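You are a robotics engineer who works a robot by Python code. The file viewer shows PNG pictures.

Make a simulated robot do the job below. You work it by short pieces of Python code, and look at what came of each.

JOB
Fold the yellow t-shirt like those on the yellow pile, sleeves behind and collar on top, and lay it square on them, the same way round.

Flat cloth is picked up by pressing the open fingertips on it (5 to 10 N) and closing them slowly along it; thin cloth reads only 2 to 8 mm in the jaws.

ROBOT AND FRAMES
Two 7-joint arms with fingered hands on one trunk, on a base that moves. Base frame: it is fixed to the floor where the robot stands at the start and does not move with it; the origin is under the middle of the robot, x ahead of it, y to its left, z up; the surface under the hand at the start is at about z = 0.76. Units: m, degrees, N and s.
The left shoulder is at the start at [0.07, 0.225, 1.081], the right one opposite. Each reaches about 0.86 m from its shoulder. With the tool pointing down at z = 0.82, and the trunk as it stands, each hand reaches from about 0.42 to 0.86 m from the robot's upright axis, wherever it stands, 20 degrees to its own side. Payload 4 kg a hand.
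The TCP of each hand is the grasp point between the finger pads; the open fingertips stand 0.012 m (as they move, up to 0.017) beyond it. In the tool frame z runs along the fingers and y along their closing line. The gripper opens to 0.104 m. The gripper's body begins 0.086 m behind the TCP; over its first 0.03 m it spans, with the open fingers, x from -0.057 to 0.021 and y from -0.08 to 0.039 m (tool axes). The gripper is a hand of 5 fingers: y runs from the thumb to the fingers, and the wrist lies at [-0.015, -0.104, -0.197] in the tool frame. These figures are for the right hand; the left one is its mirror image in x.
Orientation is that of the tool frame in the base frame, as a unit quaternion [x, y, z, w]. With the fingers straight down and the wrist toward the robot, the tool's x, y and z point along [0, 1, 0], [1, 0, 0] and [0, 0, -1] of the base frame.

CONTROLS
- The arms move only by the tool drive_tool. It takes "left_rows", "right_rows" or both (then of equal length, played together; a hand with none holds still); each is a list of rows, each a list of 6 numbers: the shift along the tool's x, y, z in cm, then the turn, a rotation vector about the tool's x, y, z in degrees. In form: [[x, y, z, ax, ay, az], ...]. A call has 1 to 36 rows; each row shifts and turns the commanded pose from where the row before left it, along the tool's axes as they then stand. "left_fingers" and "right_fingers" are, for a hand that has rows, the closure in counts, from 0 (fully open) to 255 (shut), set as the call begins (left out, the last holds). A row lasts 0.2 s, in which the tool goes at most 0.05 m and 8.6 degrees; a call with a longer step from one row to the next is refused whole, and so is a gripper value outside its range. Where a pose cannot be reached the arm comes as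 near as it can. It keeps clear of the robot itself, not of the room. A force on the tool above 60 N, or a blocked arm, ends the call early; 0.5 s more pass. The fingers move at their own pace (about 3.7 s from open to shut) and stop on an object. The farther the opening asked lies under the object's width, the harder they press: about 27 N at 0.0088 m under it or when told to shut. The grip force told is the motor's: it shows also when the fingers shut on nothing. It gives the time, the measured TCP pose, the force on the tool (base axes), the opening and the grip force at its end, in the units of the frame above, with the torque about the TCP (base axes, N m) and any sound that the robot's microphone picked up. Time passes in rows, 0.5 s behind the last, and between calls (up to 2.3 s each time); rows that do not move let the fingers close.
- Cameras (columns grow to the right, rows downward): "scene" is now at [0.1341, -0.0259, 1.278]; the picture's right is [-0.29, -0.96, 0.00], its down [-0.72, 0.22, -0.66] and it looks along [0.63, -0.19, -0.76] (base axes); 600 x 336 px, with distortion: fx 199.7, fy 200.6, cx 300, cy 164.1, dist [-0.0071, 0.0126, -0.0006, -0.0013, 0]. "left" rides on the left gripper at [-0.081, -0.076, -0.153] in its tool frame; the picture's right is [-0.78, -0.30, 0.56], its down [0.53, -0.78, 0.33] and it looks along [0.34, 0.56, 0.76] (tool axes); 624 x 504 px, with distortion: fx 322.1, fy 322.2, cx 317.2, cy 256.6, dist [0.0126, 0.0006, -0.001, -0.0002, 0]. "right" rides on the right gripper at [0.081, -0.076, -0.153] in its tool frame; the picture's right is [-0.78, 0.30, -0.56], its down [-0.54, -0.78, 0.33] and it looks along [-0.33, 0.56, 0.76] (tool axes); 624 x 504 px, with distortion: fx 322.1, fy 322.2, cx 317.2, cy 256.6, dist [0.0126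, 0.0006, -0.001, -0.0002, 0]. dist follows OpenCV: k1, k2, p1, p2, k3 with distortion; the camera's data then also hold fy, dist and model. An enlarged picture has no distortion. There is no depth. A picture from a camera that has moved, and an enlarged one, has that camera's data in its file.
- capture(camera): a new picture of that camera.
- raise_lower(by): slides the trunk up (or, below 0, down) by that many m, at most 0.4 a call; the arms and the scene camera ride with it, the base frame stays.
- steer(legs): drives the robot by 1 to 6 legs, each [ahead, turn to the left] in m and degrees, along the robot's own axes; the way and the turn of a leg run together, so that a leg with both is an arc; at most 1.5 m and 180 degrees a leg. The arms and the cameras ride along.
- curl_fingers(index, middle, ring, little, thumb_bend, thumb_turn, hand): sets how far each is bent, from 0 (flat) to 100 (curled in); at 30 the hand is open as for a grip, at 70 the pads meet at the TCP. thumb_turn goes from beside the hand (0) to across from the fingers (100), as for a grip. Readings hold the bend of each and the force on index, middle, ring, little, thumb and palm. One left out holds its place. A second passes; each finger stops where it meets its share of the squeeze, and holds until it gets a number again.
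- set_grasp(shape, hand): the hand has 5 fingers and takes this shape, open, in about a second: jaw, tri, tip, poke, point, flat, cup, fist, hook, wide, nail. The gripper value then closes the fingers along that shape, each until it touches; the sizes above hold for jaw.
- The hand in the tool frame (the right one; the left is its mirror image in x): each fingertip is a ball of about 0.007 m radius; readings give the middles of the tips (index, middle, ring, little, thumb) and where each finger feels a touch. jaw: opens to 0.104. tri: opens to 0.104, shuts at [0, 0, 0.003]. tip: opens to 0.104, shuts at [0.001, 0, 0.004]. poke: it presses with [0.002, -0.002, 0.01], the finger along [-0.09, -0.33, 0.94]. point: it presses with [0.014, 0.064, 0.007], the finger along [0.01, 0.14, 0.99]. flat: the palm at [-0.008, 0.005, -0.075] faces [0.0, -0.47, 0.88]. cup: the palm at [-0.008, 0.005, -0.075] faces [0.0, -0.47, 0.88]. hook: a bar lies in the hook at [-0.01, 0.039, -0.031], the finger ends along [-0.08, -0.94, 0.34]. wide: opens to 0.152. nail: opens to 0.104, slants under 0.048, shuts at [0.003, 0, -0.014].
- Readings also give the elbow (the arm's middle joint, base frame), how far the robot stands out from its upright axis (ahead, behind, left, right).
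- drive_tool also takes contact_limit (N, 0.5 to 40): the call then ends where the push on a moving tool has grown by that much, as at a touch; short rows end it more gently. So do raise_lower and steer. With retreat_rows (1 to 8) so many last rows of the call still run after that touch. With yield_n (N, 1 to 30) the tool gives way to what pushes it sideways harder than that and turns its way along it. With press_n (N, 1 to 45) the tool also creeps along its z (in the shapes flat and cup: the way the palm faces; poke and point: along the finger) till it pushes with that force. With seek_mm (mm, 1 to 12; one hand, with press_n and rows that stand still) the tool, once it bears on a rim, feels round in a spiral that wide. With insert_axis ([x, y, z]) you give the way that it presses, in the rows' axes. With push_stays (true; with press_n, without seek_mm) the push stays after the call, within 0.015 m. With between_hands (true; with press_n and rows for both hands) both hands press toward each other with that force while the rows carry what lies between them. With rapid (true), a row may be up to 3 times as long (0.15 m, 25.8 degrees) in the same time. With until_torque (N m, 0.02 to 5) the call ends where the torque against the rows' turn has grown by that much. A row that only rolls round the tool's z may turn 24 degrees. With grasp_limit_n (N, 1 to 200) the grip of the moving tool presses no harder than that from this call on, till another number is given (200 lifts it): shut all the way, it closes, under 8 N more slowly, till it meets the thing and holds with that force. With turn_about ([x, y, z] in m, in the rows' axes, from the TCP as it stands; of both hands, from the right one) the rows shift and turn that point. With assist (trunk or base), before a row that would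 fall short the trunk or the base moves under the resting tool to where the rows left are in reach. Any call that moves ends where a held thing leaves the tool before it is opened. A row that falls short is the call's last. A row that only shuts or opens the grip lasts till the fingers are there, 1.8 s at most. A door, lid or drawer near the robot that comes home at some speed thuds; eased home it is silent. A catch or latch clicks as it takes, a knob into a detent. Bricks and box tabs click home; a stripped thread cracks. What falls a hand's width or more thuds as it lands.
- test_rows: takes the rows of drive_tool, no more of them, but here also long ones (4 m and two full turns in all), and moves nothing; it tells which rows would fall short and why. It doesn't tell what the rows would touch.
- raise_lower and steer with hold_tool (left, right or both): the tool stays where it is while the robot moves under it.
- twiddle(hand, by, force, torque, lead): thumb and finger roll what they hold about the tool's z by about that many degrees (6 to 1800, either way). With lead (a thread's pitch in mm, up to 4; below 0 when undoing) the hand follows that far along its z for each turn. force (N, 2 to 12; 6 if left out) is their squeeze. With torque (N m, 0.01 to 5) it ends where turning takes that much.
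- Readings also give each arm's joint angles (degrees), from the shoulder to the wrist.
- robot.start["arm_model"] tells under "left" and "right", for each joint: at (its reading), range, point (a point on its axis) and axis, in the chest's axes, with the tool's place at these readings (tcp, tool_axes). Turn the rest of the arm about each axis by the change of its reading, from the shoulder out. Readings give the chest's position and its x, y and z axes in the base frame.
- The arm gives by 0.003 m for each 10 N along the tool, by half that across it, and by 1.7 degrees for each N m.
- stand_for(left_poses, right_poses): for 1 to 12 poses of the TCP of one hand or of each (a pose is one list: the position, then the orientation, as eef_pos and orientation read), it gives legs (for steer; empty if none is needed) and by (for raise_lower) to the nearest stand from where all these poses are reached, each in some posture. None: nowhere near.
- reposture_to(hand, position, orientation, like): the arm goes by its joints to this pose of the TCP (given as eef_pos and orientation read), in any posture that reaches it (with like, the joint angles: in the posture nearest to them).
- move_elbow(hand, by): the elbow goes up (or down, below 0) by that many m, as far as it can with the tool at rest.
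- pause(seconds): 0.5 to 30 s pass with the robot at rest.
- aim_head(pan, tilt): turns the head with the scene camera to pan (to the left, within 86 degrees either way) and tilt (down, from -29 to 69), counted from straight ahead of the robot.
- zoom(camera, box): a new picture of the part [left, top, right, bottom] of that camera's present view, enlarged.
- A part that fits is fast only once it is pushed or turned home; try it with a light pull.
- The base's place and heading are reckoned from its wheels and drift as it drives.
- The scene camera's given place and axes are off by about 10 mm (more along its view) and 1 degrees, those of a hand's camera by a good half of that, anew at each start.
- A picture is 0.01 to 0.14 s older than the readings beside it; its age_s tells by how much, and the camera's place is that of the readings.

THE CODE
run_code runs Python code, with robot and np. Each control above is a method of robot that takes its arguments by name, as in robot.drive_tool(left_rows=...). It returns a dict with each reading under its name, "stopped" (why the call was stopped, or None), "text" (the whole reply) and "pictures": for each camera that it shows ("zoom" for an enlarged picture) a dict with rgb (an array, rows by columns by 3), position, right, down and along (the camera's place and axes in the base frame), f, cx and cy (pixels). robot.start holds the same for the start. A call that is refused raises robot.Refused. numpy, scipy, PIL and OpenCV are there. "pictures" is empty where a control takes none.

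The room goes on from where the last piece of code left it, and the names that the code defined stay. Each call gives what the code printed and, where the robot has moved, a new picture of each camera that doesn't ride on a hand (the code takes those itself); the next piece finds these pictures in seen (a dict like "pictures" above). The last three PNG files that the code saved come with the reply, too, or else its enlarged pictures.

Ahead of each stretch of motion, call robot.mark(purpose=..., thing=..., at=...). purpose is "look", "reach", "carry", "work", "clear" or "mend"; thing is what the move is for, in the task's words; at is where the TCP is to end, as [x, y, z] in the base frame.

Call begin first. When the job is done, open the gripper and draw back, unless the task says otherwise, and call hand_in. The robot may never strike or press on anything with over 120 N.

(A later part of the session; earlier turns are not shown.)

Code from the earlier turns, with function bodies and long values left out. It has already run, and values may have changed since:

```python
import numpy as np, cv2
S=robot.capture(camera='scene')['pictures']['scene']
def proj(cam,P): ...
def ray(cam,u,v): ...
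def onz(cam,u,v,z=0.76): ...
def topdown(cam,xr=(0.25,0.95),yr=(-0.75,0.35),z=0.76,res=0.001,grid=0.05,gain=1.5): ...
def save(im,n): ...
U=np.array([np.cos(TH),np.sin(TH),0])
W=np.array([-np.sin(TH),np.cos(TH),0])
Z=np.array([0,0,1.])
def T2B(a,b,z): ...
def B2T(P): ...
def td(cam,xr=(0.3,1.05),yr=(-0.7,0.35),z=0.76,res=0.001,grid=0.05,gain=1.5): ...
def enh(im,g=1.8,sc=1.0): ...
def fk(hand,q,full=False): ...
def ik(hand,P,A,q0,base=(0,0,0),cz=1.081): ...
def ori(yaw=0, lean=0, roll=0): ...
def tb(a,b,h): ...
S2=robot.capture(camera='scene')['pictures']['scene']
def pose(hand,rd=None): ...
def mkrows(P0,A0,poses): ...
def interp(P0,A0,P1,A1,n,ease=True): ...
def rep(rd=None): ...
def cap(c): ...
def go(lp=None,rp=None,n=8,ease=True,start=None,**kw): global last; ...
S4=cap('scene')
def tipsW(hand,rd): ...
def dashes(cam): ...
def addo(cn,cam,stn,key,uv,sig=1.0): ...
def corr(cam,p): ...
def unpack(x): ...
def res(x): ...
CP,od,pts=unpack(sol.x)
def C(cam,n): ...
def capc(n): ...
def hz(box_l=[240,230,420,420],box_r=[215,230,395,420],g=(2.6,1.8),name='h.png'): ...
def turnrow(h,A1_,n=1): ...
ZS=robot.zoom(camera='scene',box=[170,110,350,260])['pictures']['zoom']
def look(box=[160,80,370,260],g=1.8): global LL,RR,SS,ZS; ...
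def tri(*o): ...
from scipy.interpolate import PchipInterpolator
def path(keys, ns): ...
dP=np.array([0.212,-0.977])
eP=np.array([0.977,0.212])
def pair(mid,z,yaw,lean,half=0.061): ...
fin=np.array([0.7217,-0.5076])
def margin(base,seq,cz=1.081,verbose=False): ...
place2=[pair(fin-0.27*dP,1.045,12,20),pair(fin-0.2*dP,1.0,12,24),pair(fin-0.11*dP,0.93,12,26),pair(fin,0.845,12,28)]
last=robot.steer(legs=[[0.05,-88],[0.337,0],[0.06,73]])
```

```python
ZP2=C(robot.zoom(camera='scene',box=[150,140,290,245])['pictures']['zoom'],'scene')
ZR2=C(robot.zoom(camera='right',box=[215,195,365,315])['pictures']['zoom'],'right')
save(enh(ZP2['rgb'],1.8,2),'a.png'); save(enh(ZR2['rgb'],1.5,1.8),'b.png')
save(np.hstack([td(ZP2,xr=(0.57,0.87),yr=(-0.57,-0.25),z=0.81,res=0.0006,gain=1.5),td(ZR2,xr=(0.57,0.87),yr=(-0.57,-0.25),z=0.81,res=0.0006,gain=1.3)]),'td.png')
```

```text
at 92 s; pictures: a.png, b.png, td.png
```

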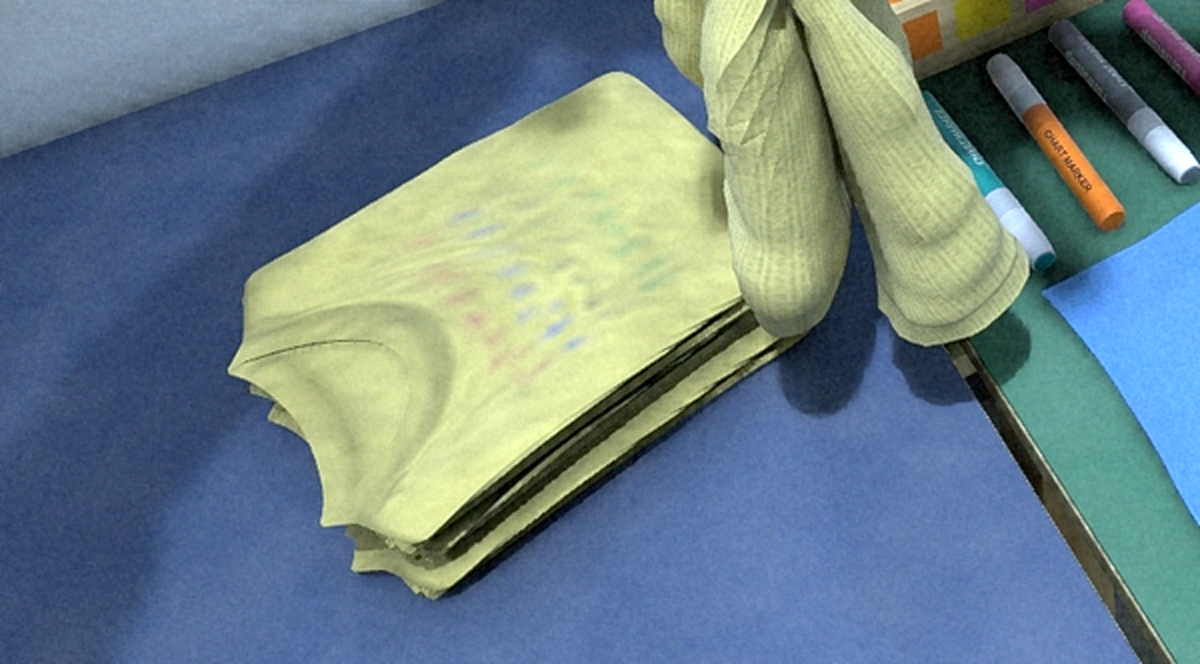

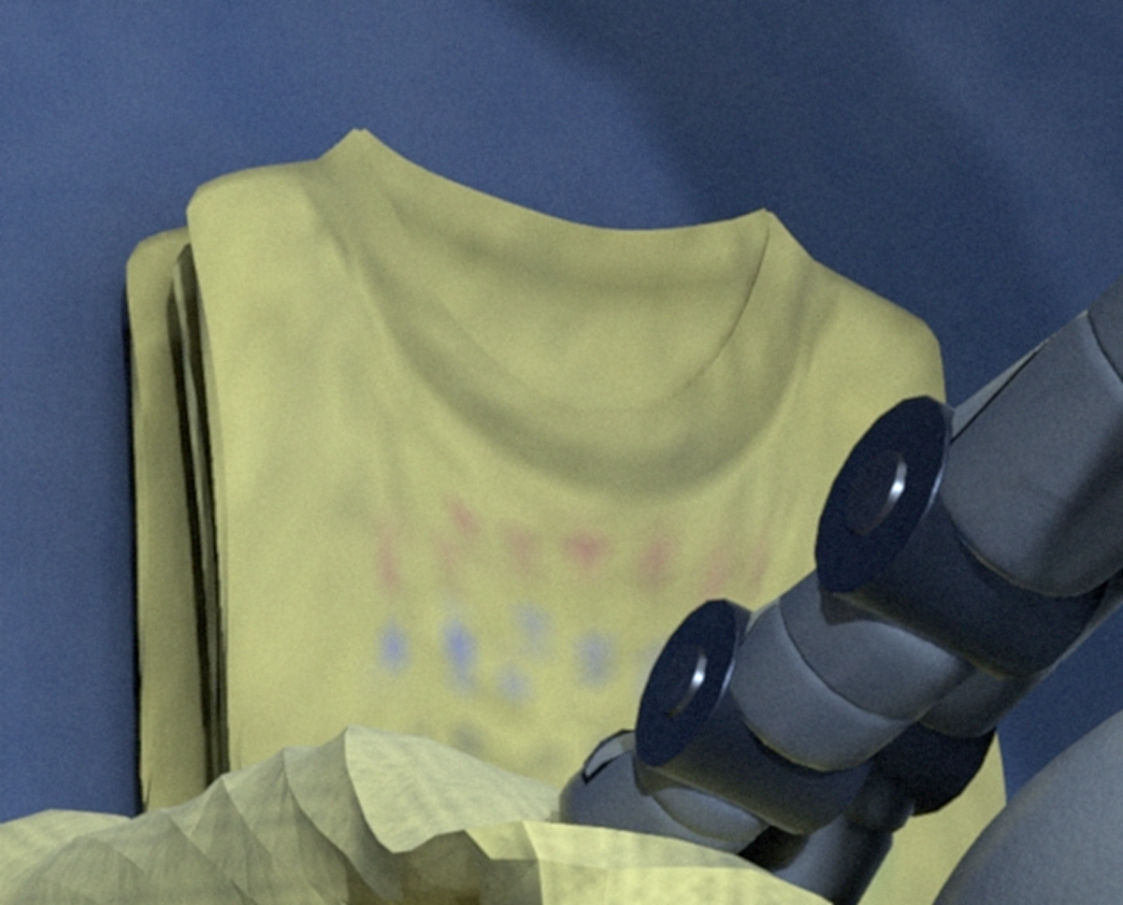

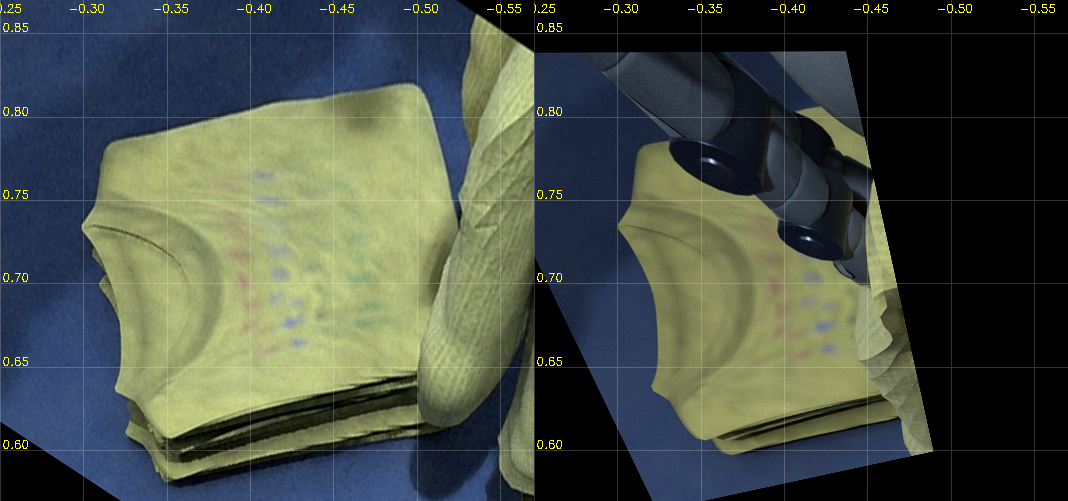

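```python
new={}
for k,s_,r_ in [('Pcf',(228,373),(766,209)),('Pcn',(321,525),(358,129)),('Pd0',(573,344),(392,648)),('Pd1',(557,327),(458,645))]:
    P,e=tri((ZP2,s_[0]/2-.25,s_[1]/2-.25),(ZR2,r_[0]/1.8-.22,r_[1]/1.8-.22)); new[k]=P
    print(k,P,e,'shift',(P-B2T(pts[k])).round(4))
print('far fold',B2T(onz(ZP2,615/2,72/2,0.81)).round(4),'far shoulder',B2T(onz(ZP2,246/2,280/2,0.81)).round(4),'near shoulder',B2T(onz(ZP2,422/2,541/2,0.808)).round(4))
sh=np.mean([new[k]-B2T(pts[k]) for k in new],0)[:2]; print(sh)
fin2=fin+sh; print(fin2)
def pairpath(keys,ns,half=0.0595):
    # keys: (a,b,z,yaw,lean) of the midpoint between the pinches
    t=np.r_[0,np.cumsum(ns)]; f=PchipInterpolator(t,np.array(keys,float)); lp=[];rp=[]
    for i in range(1,int(t[-1])+1):
        a,b,z,yw,ln=f(i); l,r_=pair((a,b),z,yw,ln,half)
        lp.append((T2B(*l[:3]),ori(*l[3:]))); rp.append((T2B(*r_[:3]),ori(*r_[3:])))
    return lp,rp
def midnow():
    l=B2T(pose('left')[0]); r_=B2T(pose('right')[0]); d=l-r_
    return (*((l+r_)/2),np.degrees(np.arctan2(d[1],d[0])))
def onpile(s,z,lean,yaw=12,off=0): return (*(fin2+s*dP+off*eP),z,yaw,lean)
print(np.round(midnow(),4))
K1=[(*midnow(),0),(0.675,-0.40,1.062,2,8),onpile(-0.265,1.05,19)]
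K2=[onpile(-0.262,1.015,21),onpile(-0.20,0.985,24),onpile(-0.115,0.92,27),onpile(-0.05,0.872,28),onpile(0,0.846,28)]
lp,rp=pairpath(K1+K2,[7,8,3,4,5,4,4])
print(robot.test_rows(left_rows=mkrows(*pose('left'),lp),right_rows=mkrows(*pose('right'),rp))['text'])
```

```text
Pcf [ 0.736 -0.298  0.807] 0.0001 shift [0.0053 0.0126 0.002 ]
Pcn [ 0.638 -0.318  0.807] 0.0004 shift [0.0068 0.0118 0.0016]
Pd0 [ 0.658 -0.429  0.817] 0.0004 shift [0.0086 0.0109 0.0001]
Pd1 [ 0.67  -0.426  0.818] 0.0001 shift [0.0085 0.0079 0.0011]
far fold [ 0.818  -0.4992  0.81  ] far shoulder [ 0.7815 -0.3135  0.81  ] near shoulder [ 0.6084 -0.3504  0.808 ]
[0.00730819 0.01081279]
[ 0.72900819 -0.49678721]
[  0.653   -0.5536   1.045  -16.4034]
every row is in reach
left fingertips at the last pose, as now bent (base frame): [[0.603, -0.698, 0.839], [0.62, -0.7, 0.84], [0.638, -0.697, 0.846], [0.653, -0.705, 0.857], [0.611, -0.683, 0.848]]
right fingertips at the last pose, as now bent (base frame): [[0.486, -0.678, 0.845], [0.499, -0.678, 0.844], [0.52, -0.684, 0.846], [0.534, -0.693, 0.857], [0.492, -0.694, 0.838]]
at 92 s; pictures: scene
```

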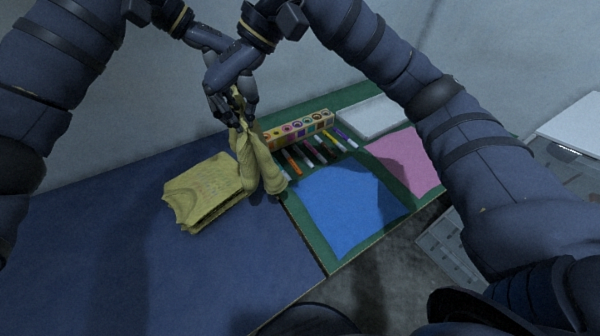

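```python
lp,rp=pairpath(K1,[8,9])
go(lp,rp); rep(); look([60,60,330,280])
ZH=ZS
```

```text
t 95.7 stopped None chest [0.0276, -0.4327, 1.081]
left abz [ 0.7312 -0.2257  1.0506] zaxis [-0.07  0.32 -0.95] yaxis [ 0.19 -0.93 -0.33] F [-0.1  0.2 -0.5] gap 0.0 grip 27.3 ff [0.1, 0.1, 0.1, 0.1, 0.0, 0.1] q [93.2, 53.8, -59.6, 85.3, 99.1, -107.3, -27.2]
right abz [ 0.6146 -0.2505  1.0501] zaxis [-0.07  0.32 -0.94] yaxis [-0.2   0.92  0.33] F [-1.  -0.8 -1.2] gap 0.0 grip 27.3 ff [0.0, 0.1, 0.0, 0.0, 0.0, 0.0] q [95.6, -9.7, -74.0, 63.5, 127.3, -64.7, -46.7]
["left joints allow a turn about the tool's z of: [60.0, -100.0]", "right joints allow a turn about the tool's z of: [90.0, -20.0]"]
at 97 s; pictures: scene, h.png, s.png
```

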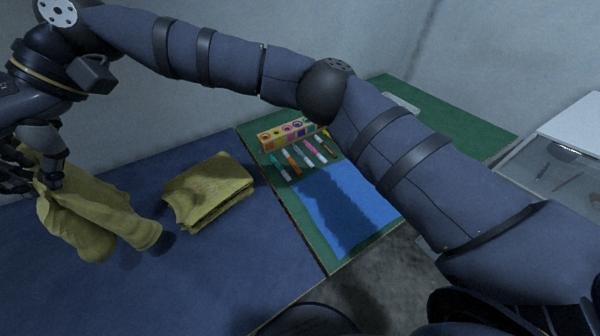

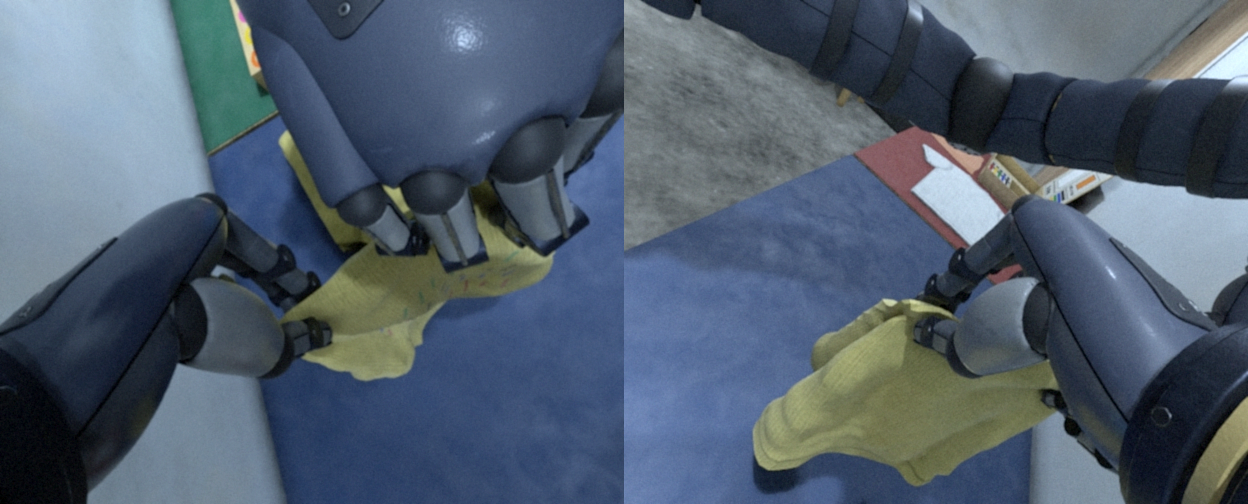

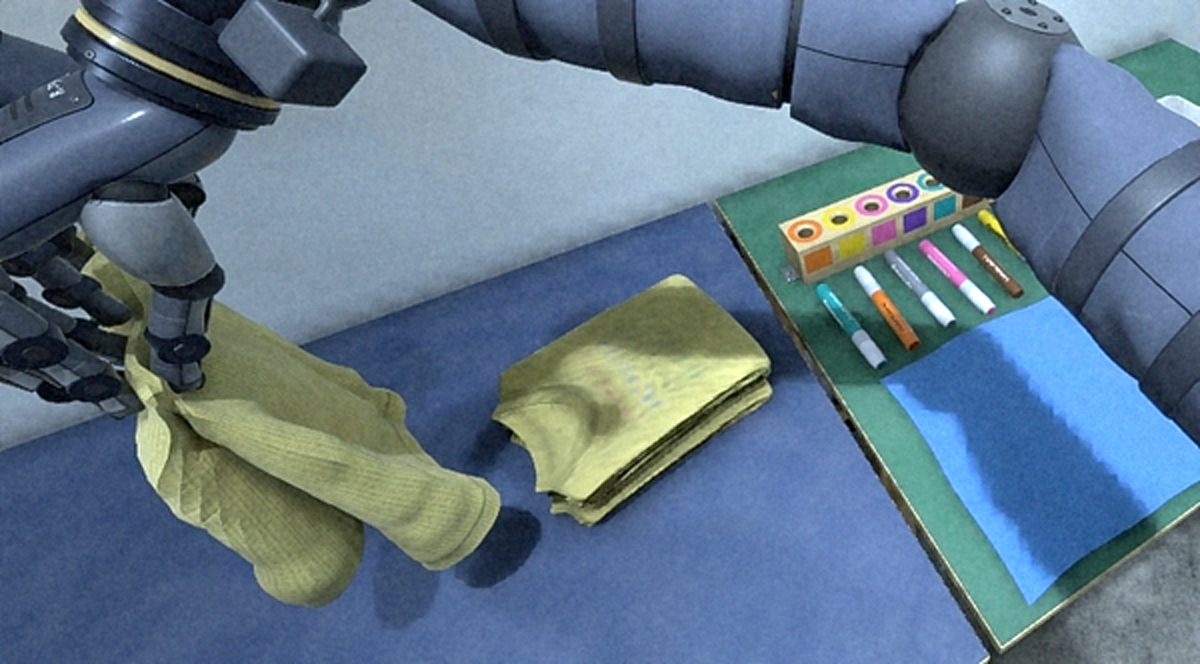

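```python
def pf(P):
    v=np.array(P[:2])-fin2; return np.round([v@dP,v@eP,P[2]],3)
for nm,o in [('hem near outer',((ZS,497/2,505/2),(RR,146,470))),('hem near inner',((ZS,432/2,569/2),(RR,138,408))),('hem far outer',((ZS,403/2,400/2),(RR,293,485))),('shoulder near',((ZS,305/2,605/2),(RR,190,352)))]:
    P,e=tri(*o); print(nm,pf(P),e)
print('pile collar',pf(new['Pcf']),pf(new['Pcn']),'near fold corner',pf(B2T(onz(ZS,770/2,368/2,0.808))),'far fold',pf(B2T(onz(ZS,678/2,275/2,0.81))),'near shoulder',pf(B2T(onz(ZS,585/2,502/2,0.808))),'far shoulder',pf(B2T(onz(ZS,501/2,360/2,0.81))))
print('mid',pf(midnow()))
za=robot.zoom(camera='right',box=[110,270,450,500])['pictures']['zoom']; save(enh(za['rgb'],2,1.6),'a.png')
```

```text
hem near outer [-0.218 -0.068  0.842] 0.0039
hem near inner [-0.258 -0.098  0.859] 0.0016
hem far outer [-0.234  0.058  0.869] 0.0054
shoulder near [-0.314 -0.083  0.879] 0.0033
pile collar [-0.193  0.049  0.807] [-0.194 -0.051  0.807] near fold corner [ 0.017 -0.089  0.808] far fold [0.022 0.084 0.81 ] near shoulder [-0.169 -0.09   0.808] far shoulder [-0.161  0.106  0.81 ]
mid [-0.265  0.     1.05 ]
at 97 s; pictures: a.png
```

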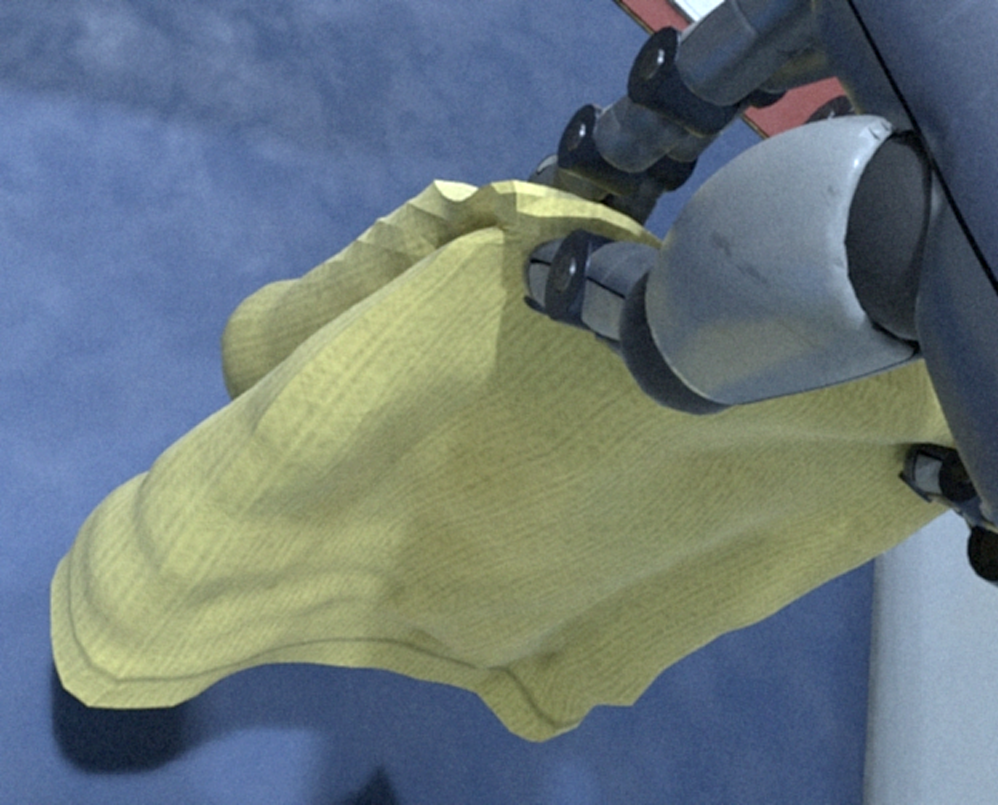

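```python
K=[(*midnow(),19),onpile(-0.24,1.008,21),onpile(-0.175,0.99,24),onpile(-0.105,0.95,26)]
lp,rp=pairpath(K,[4,5,5])
go(lp,rp); rep(); look([90,90,330,280])
```

```text
t 100.8 stopped None chest [0.0277, -0.4318, 1.0832]
left abz [ 0.7661 -0.381   0.9501] zaxis [-0.09  0.43 -0.9 ] yaxis [ 0.19 -0.88 -0.44] F [-1.5  1.6 -1.1] gap 0.0 grip 27.1 ff [0.0, 0.0, 0.0, 0.0, 0.0, 0.1] q [87.7, 30.9, -69.3, 74.9, 86.1, -97.7, -19.6]
right abz [ 0.6485 -0.4058  0.9502] zaxis [-0.09  0.43 -0.9 ] yaxis [-0.19  0.88  0.44] F [ 0.6 -0.9  1. ] gap 0.0 grip 27.1 ff [0.0, 0.0, 0.0, 0.0, 0.0, 0.0] q [81.3, 12.3, -76.0, 72.2, 133.8, -67.4, -66.7]
["left joints allow a turn about the tool's z of: [50.0, -90.0]", "right joints allow a turn about the tool's z of: [130.0, -70.0]"]
at 103 s; pictures: scene, h.png, s.png
```

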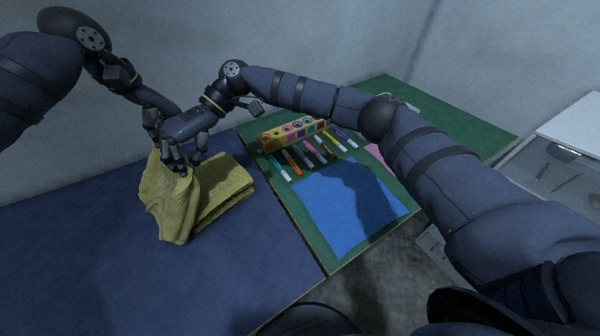

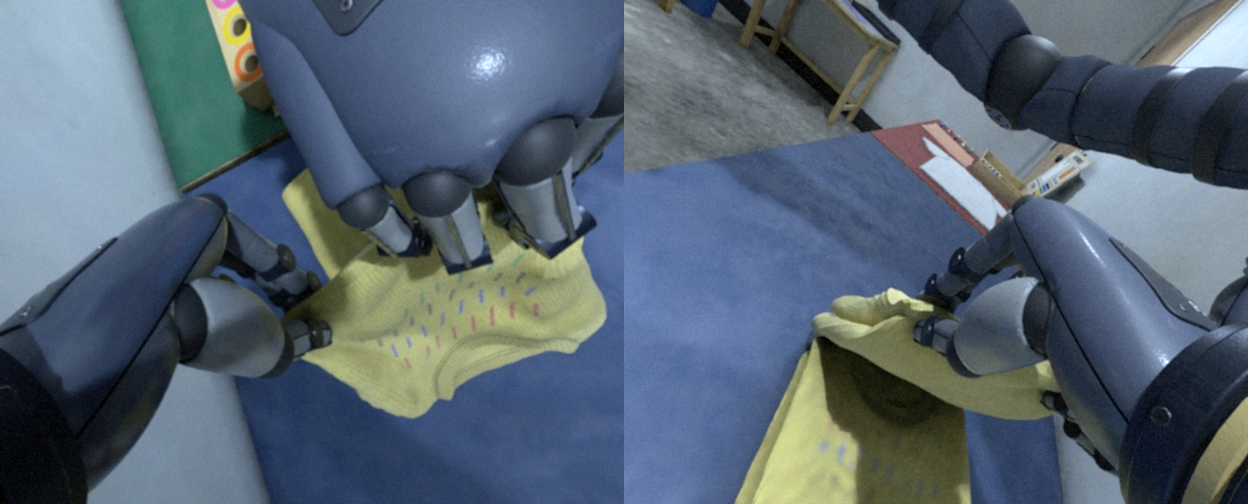

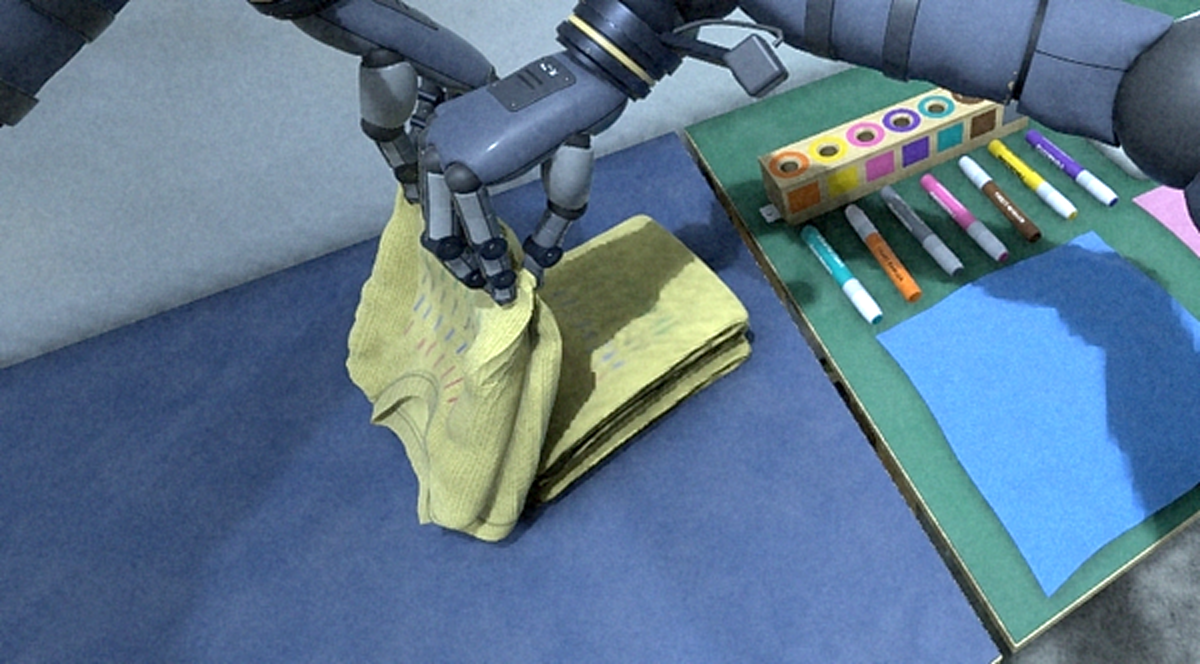

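```python
K=[(*midnow(),26),onpile(-0.052,0.898,28),onpile(-0.022,0.864,29),onpile(-0.004,0.849,30)]
lp,rp=pairpath(K,[5,4,3])
go(lp,rp); rep(); look([120,100,320,260])
print(pf(midnow()))
def tdp(cam,z=0.83,res=0.0005,gain=1.6,sr=(-0.25,0.08),er=(-0.13,0.13),outline=True):
    es=np.arange(er[1],er[0],-res); ss=np.arange(sr[0],sr[1],res)
    E,S_=np.meshgrid(es,ss,indexing='ij')
    ab=fin2+S_[...,None]*dP+E[...,None]*eP
    P=ab[...,:1]*U+ab[...,1:]*W+z*Z
    uv=proj(cam,P).astype(np.float32)
    im=cv2.remap(np.ascontiguousarray(cam['rgb']),uv[...,0],uv[...,1],cv2.INTER_CUBIC)
    im=np.clip(im.astype(float)*gain,0,255).astype(np.uint8)
    if outline:
        o=np.array([(-0.194,-0.051),(-0.169,-0.09),(0.02,-0.089),(0.022,0.084),(-0.172,0.088),(-0.193,0.049)])
        cv2.polylines(im,[np.stack([(o[:,0]-sr[0])/res,(er[1]-o[:,1])/res],1).round().astype(np.int32)],True,(255,0,0),1)
    return im
save(np.hstack([tdp(ZS),tdp(LL,gain=2)]),'td.png')
```

```text
t 105.4 stopped None chest [0.0276, -0.4322, 1.0822]
left abz [ 0.7856 -0.4805  0.8485] zaxis [-0.11  0.49 -0.87] yaxis [ 0.18 -0.85 -0.5 ] F [-0.5  0.5 -1.1] gap 0.0 grip 27.5 ff [0.0, 0.0, 0.0, 0.1, 0.0, 0.0] q [82.3, 11.2, -74.6, 52.0, 78.5, -89.6, -23.8]
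right abz [ 0.6697 -0.5058  0.8491] zaxis [-0.11  0.49 -0.87] yaxis [-0.18  0.85  0.5 ] F [ 0.  -0.4 -1.5] gap 0.0 grip 27.6 ff [0.0, 0.1, 0.0, 0.0, 0.0, 0.1] q [71.2, 18.1, -75.4, 59.8, 137.3, -77.6, -86.4]
["left joints allow a turn about the tool's z of: [20.0, -90.0]", "right joints allow a turn about the tool's z of: [70.0, -60.0]"]
[-0.004 -0.001  0.849]
at 107 s; pictures: scene, h.png, s.png, td.png
```

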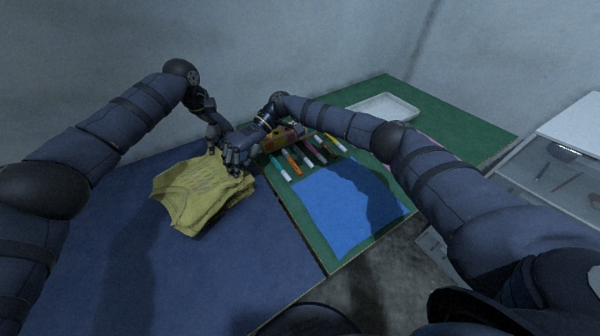

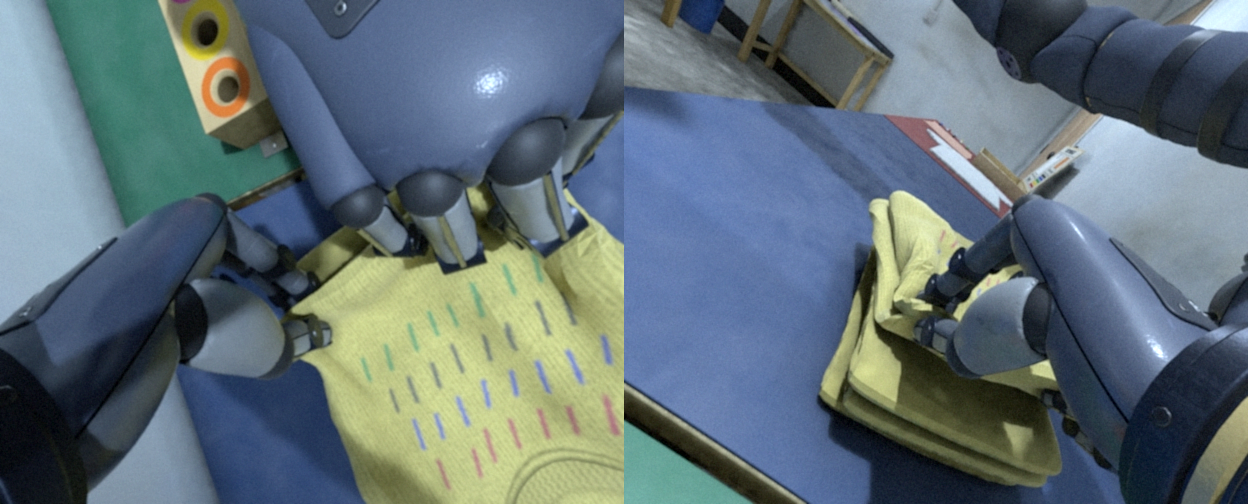

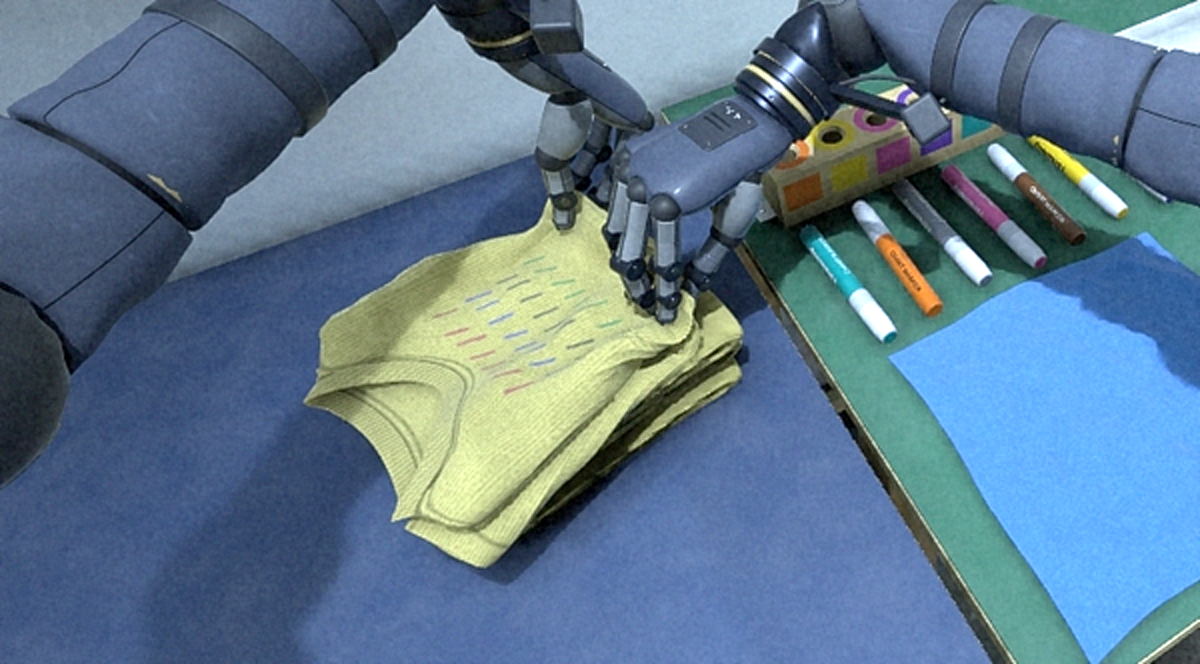

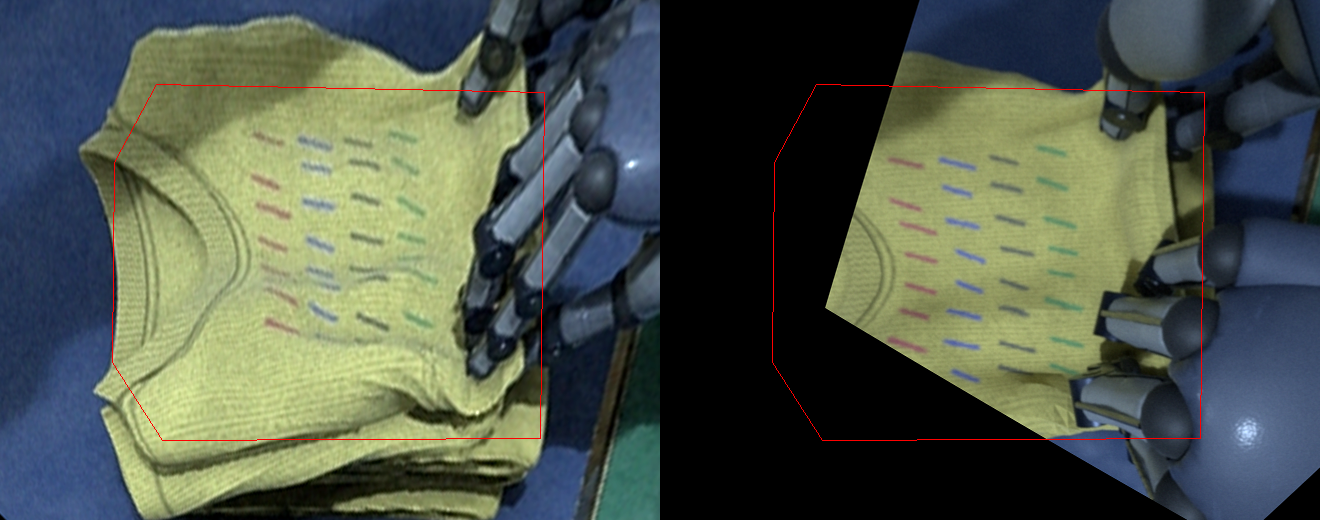

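```python
ZA=C(robot.zoom(camera='scene',box=[140,140,270,245])['pictures']['zoom'],'scene')
ZB=C(robot.zoom(camera='right',box=[180,170,380,420])['pictures']['zoom'],'right')
ZC=C(robot.zoom(camera='left',box=[280,200,624,504])['pictures']['zoom'],'left')
save(enh(ZA['rgb'],1.9,2),'a.png'); save(enh(ZB['rgb'],1.6,2),'b.png'); save(enh(ZC['rgb'],1.6,1.6),'c.png')
for nm,o in [('hem near corner',((ZS,487/2,567/2),(RR,247,203))),('near shoulder',((ZS,465/2,528/2),(RR,272,191)))]:
    P,e=tri(*o); print(nm,pf(P),e)
for nm,u,v in [('dash blue far',(479,298),(420,434)),('dash green far',(532,264),(366,369))]:
    P,e=tri((ZS,u[0]/2,u[1]/2),(LL,*v)); print(nm,pf(P),e)
```

```text
hem near corner [-0.179 -0.116  0.809] 0.0008
near shoulder [-0.175 -0.104  0.837] 0.0016
dash blue far [-0.094  0.042  0.843] 0.0007
dash green far [-0.053  0.052  0.836] 0.0002
at 110 s; pictures: a.png, b.png, c.png
```

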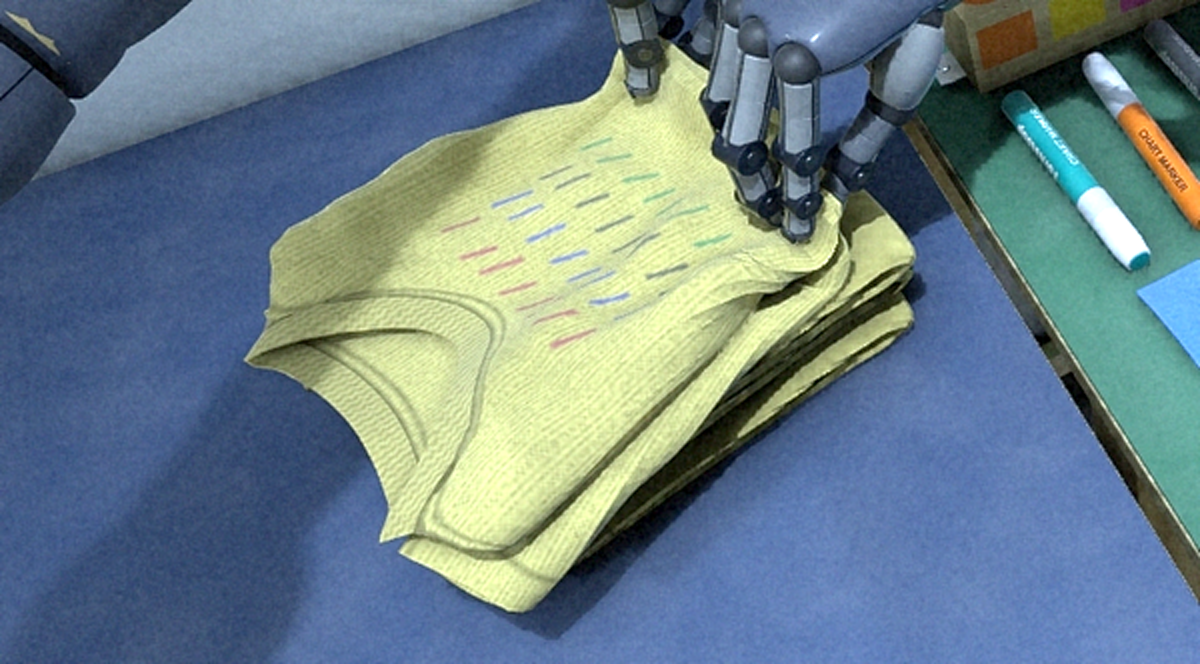

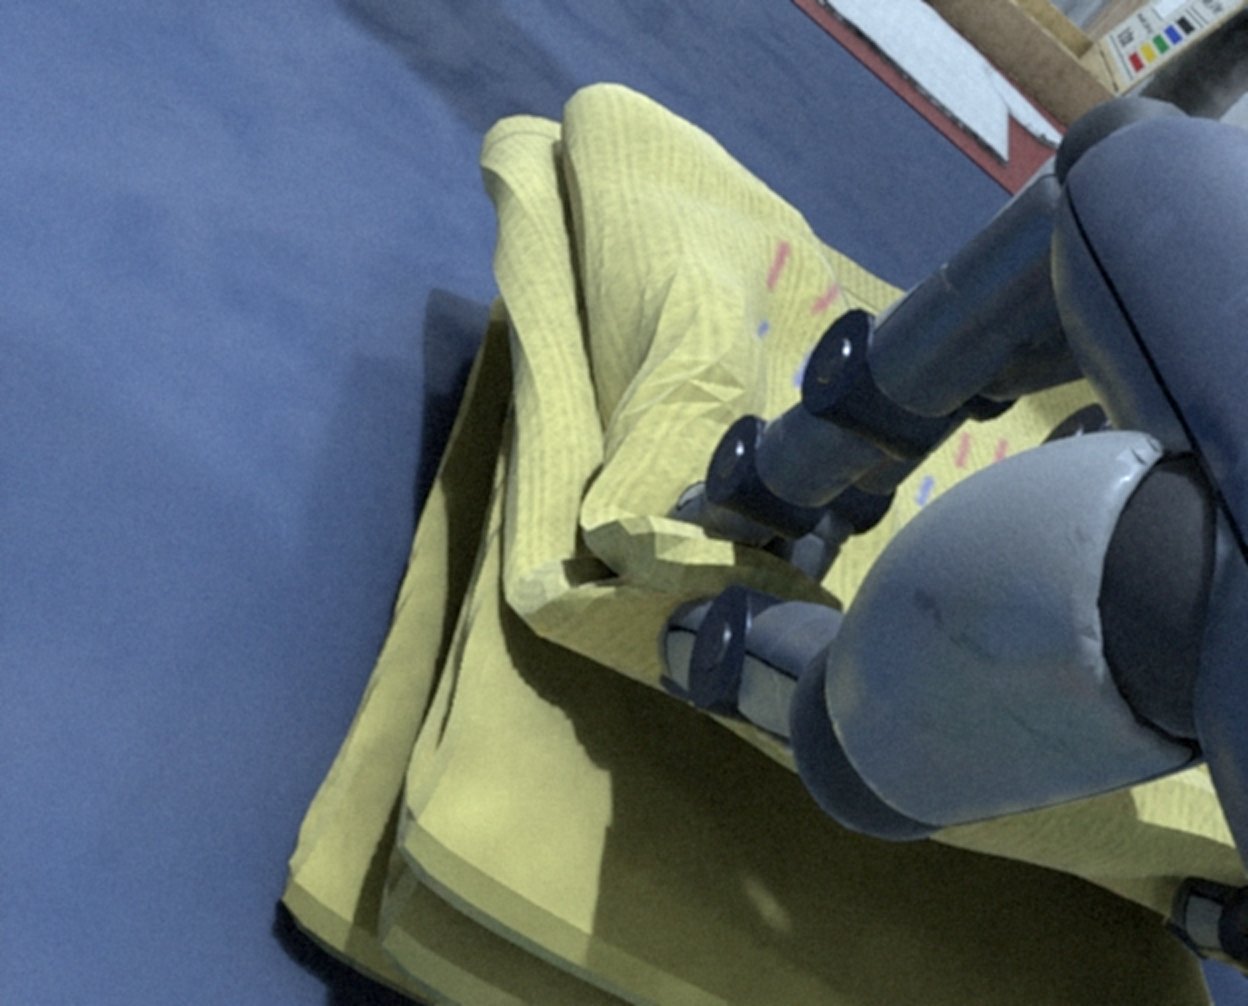

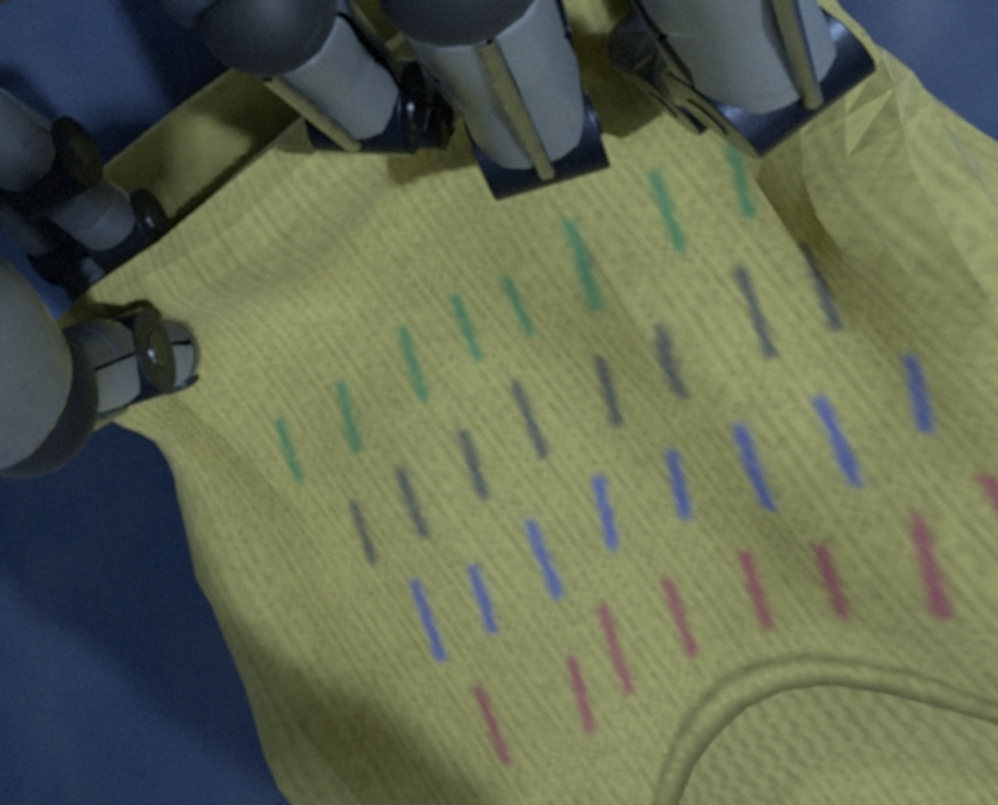

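```python
K=[(*midnow(),30),onpile(0.003,0.846,30,yaw=8.5,off=0.002)]
lp,rp=pairpath(K,[5])
go(lp,rp); rep(); look([120,100,320,260])
save(np.hstack([tdp(ZS,z=0.838),tdp(LL,z=0.838,gain=2)]),'td.png')
```

```text
t 114.2 stopped None chest [0.0274, -0.4324, 1.0822]
left abz [ 0.7909 -0.4911  0.8459] zaxis [-0.07  0.5  -0.86] yaxis [ 0.13 -0.85 -0.5 ] F [-0.8  1.7  1. ] gap 0.0 grip 26.9 ff [0.0, 0.0, 0.1, 0.1, 0.0, 0.0] q [82.7, 8.1, -74.9, 47.3, 78.2, -89.2, -29.0]
right abz [ 0.6729 -0.5087  0.8465] zaxis [-0.07  0.49 -0.87] yaxis [-0.13  0.86  0.5 ] F [-1.5  0.2 -1.2] gap 0.0 grip 26.8 ff [0.1, 0.1, 0.0, 0.0, 0.0, 0.1] q [70.4, 20.0, -75.0, 62.6, 136.4, -73.8, -84.9]
["left joints allow a turn about the tool's z of: [20.0, -90.0]", "right joints allow a turn about the tool's z of: [70.0, -90.0]"]
at 116 s; pictures: scene, h.png, s.png, td.png
```

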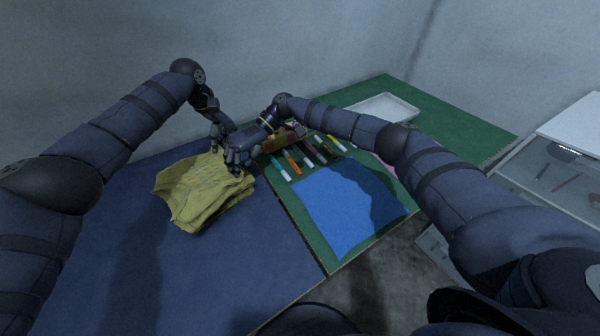

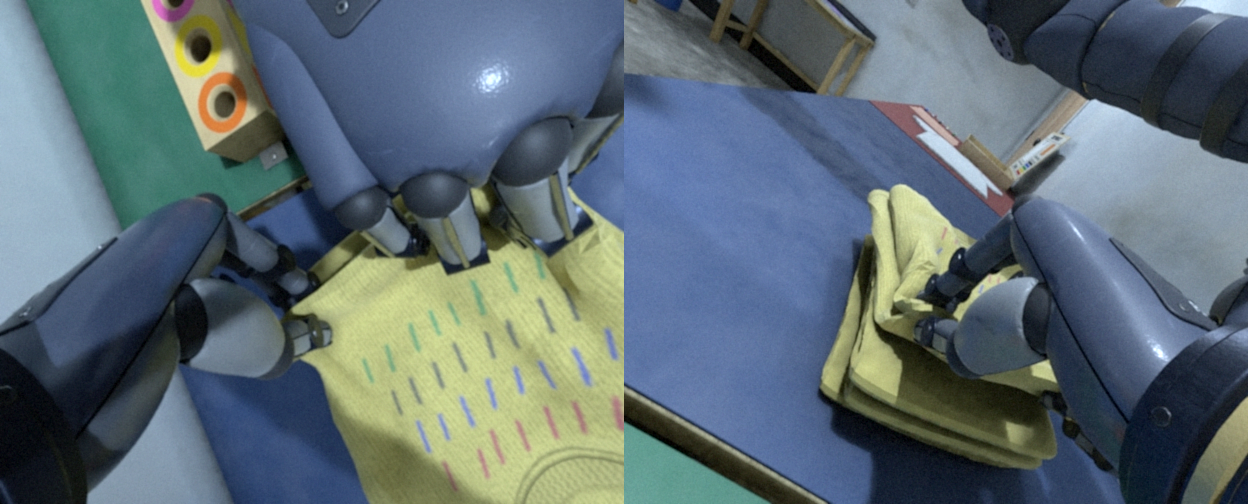

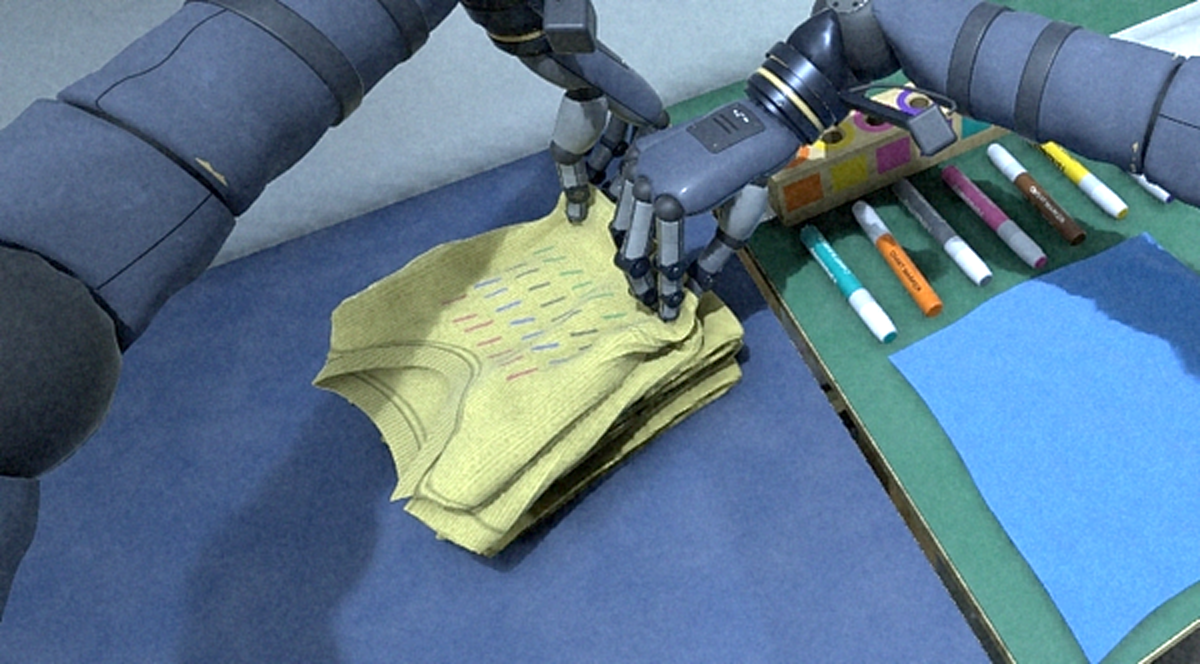

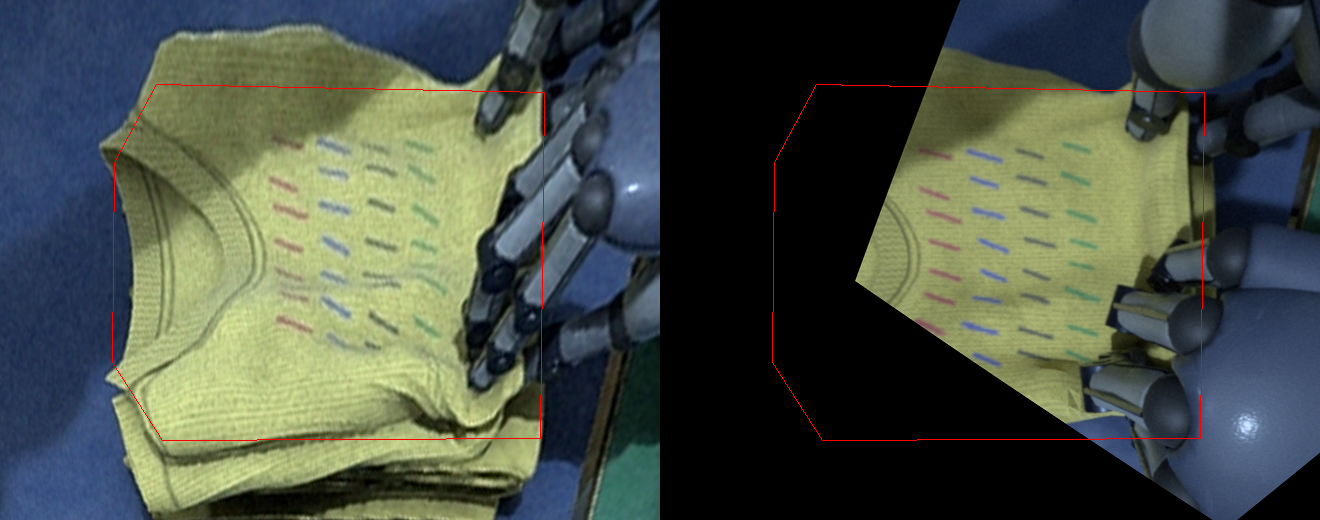

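```python
robot.mark(purpose='clear',thing='yellow t-shirt',at=list(T2B(0.79,-0.50,0.93)))
K=[(*midnow(),30),onpile(0.004,0.849,29,yaw=8.5,off=0.002),onpile(0.012,0.866,26,yaw=8.5,off=0.002),onpile(0.015,0.93,12,yaw=8.5,off=-0.005)]
lp,rp=pairpath(K,[5,3,6])
t=robot.test_rows(left_rows=mkrows(*pose('left'),lp),right_rows=mkrows(*pose('right'),rp))['text']; print(t)
if t.startswith('every'):
    go(lp,rp,left_fingers=150,right_fingers=150); rep(); look([120,100,320,260])
    save(np.hstack([tdp(ZS,z=0.835),tdp(LL,z=0.835,gain=2)]),'td.png')
```

```text
every row is in reach
left fingertips at the last pose, as now bent (base frame): [[0.596, -0.717, 0.924], [0.613, -0.719, 0.925], [0.632, -0.716, 0.929], [0.646, -0.722, 0.942], [0.606, -0.701, 0.929]]
right fingertips at the last pose, as now bent (base frame): [[0.48, -0.687, 0.926], [0.494, -0.689, 0.926], [0.514, -0.697, 0.929], [0.528, -0.703, 0.942], [0.484, -0.705, 0.924]]
t 120.0 stopped None chest [0.0275, -0.4324, 1.0823]
left abz [ 0.7868 -0.503   0.9307] zaxis [-0.04  0.2  -0.98] yaxis [ 0.15 -0.97 -0.21] F [0.2 1.3 0.1] gap 0.0433 grip 0.0 ff [0.0, 0.1, 0.1, 0.0, 0.0, 0.0] q [84.6, 18.3, -66.2, 62.2, 85.6, -84.4, -24.7]
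right abz [ 0.6688 -0.5216  0.9294] zaxis [-0.03  0.21 -0.98] yaxis [-0.14  0.97  0.21] F [ 1.8 -1.8 -0.6] gap 0.0424 grip 0.1 ff [0.0, 0.0, 0.0, 0.0, 0.1, 0.1] q [86.3, 21.4, -80.2, 71.8, 128.5, -75.2, -67.1]
["left joints allow a turn about the tool's z of: [40.0, -100.0]", "right joints allow a turn about the tool's z of: [220.0, -90.0]"]
at 120 s; pictures: scene, h.png, s.png, td.png
```

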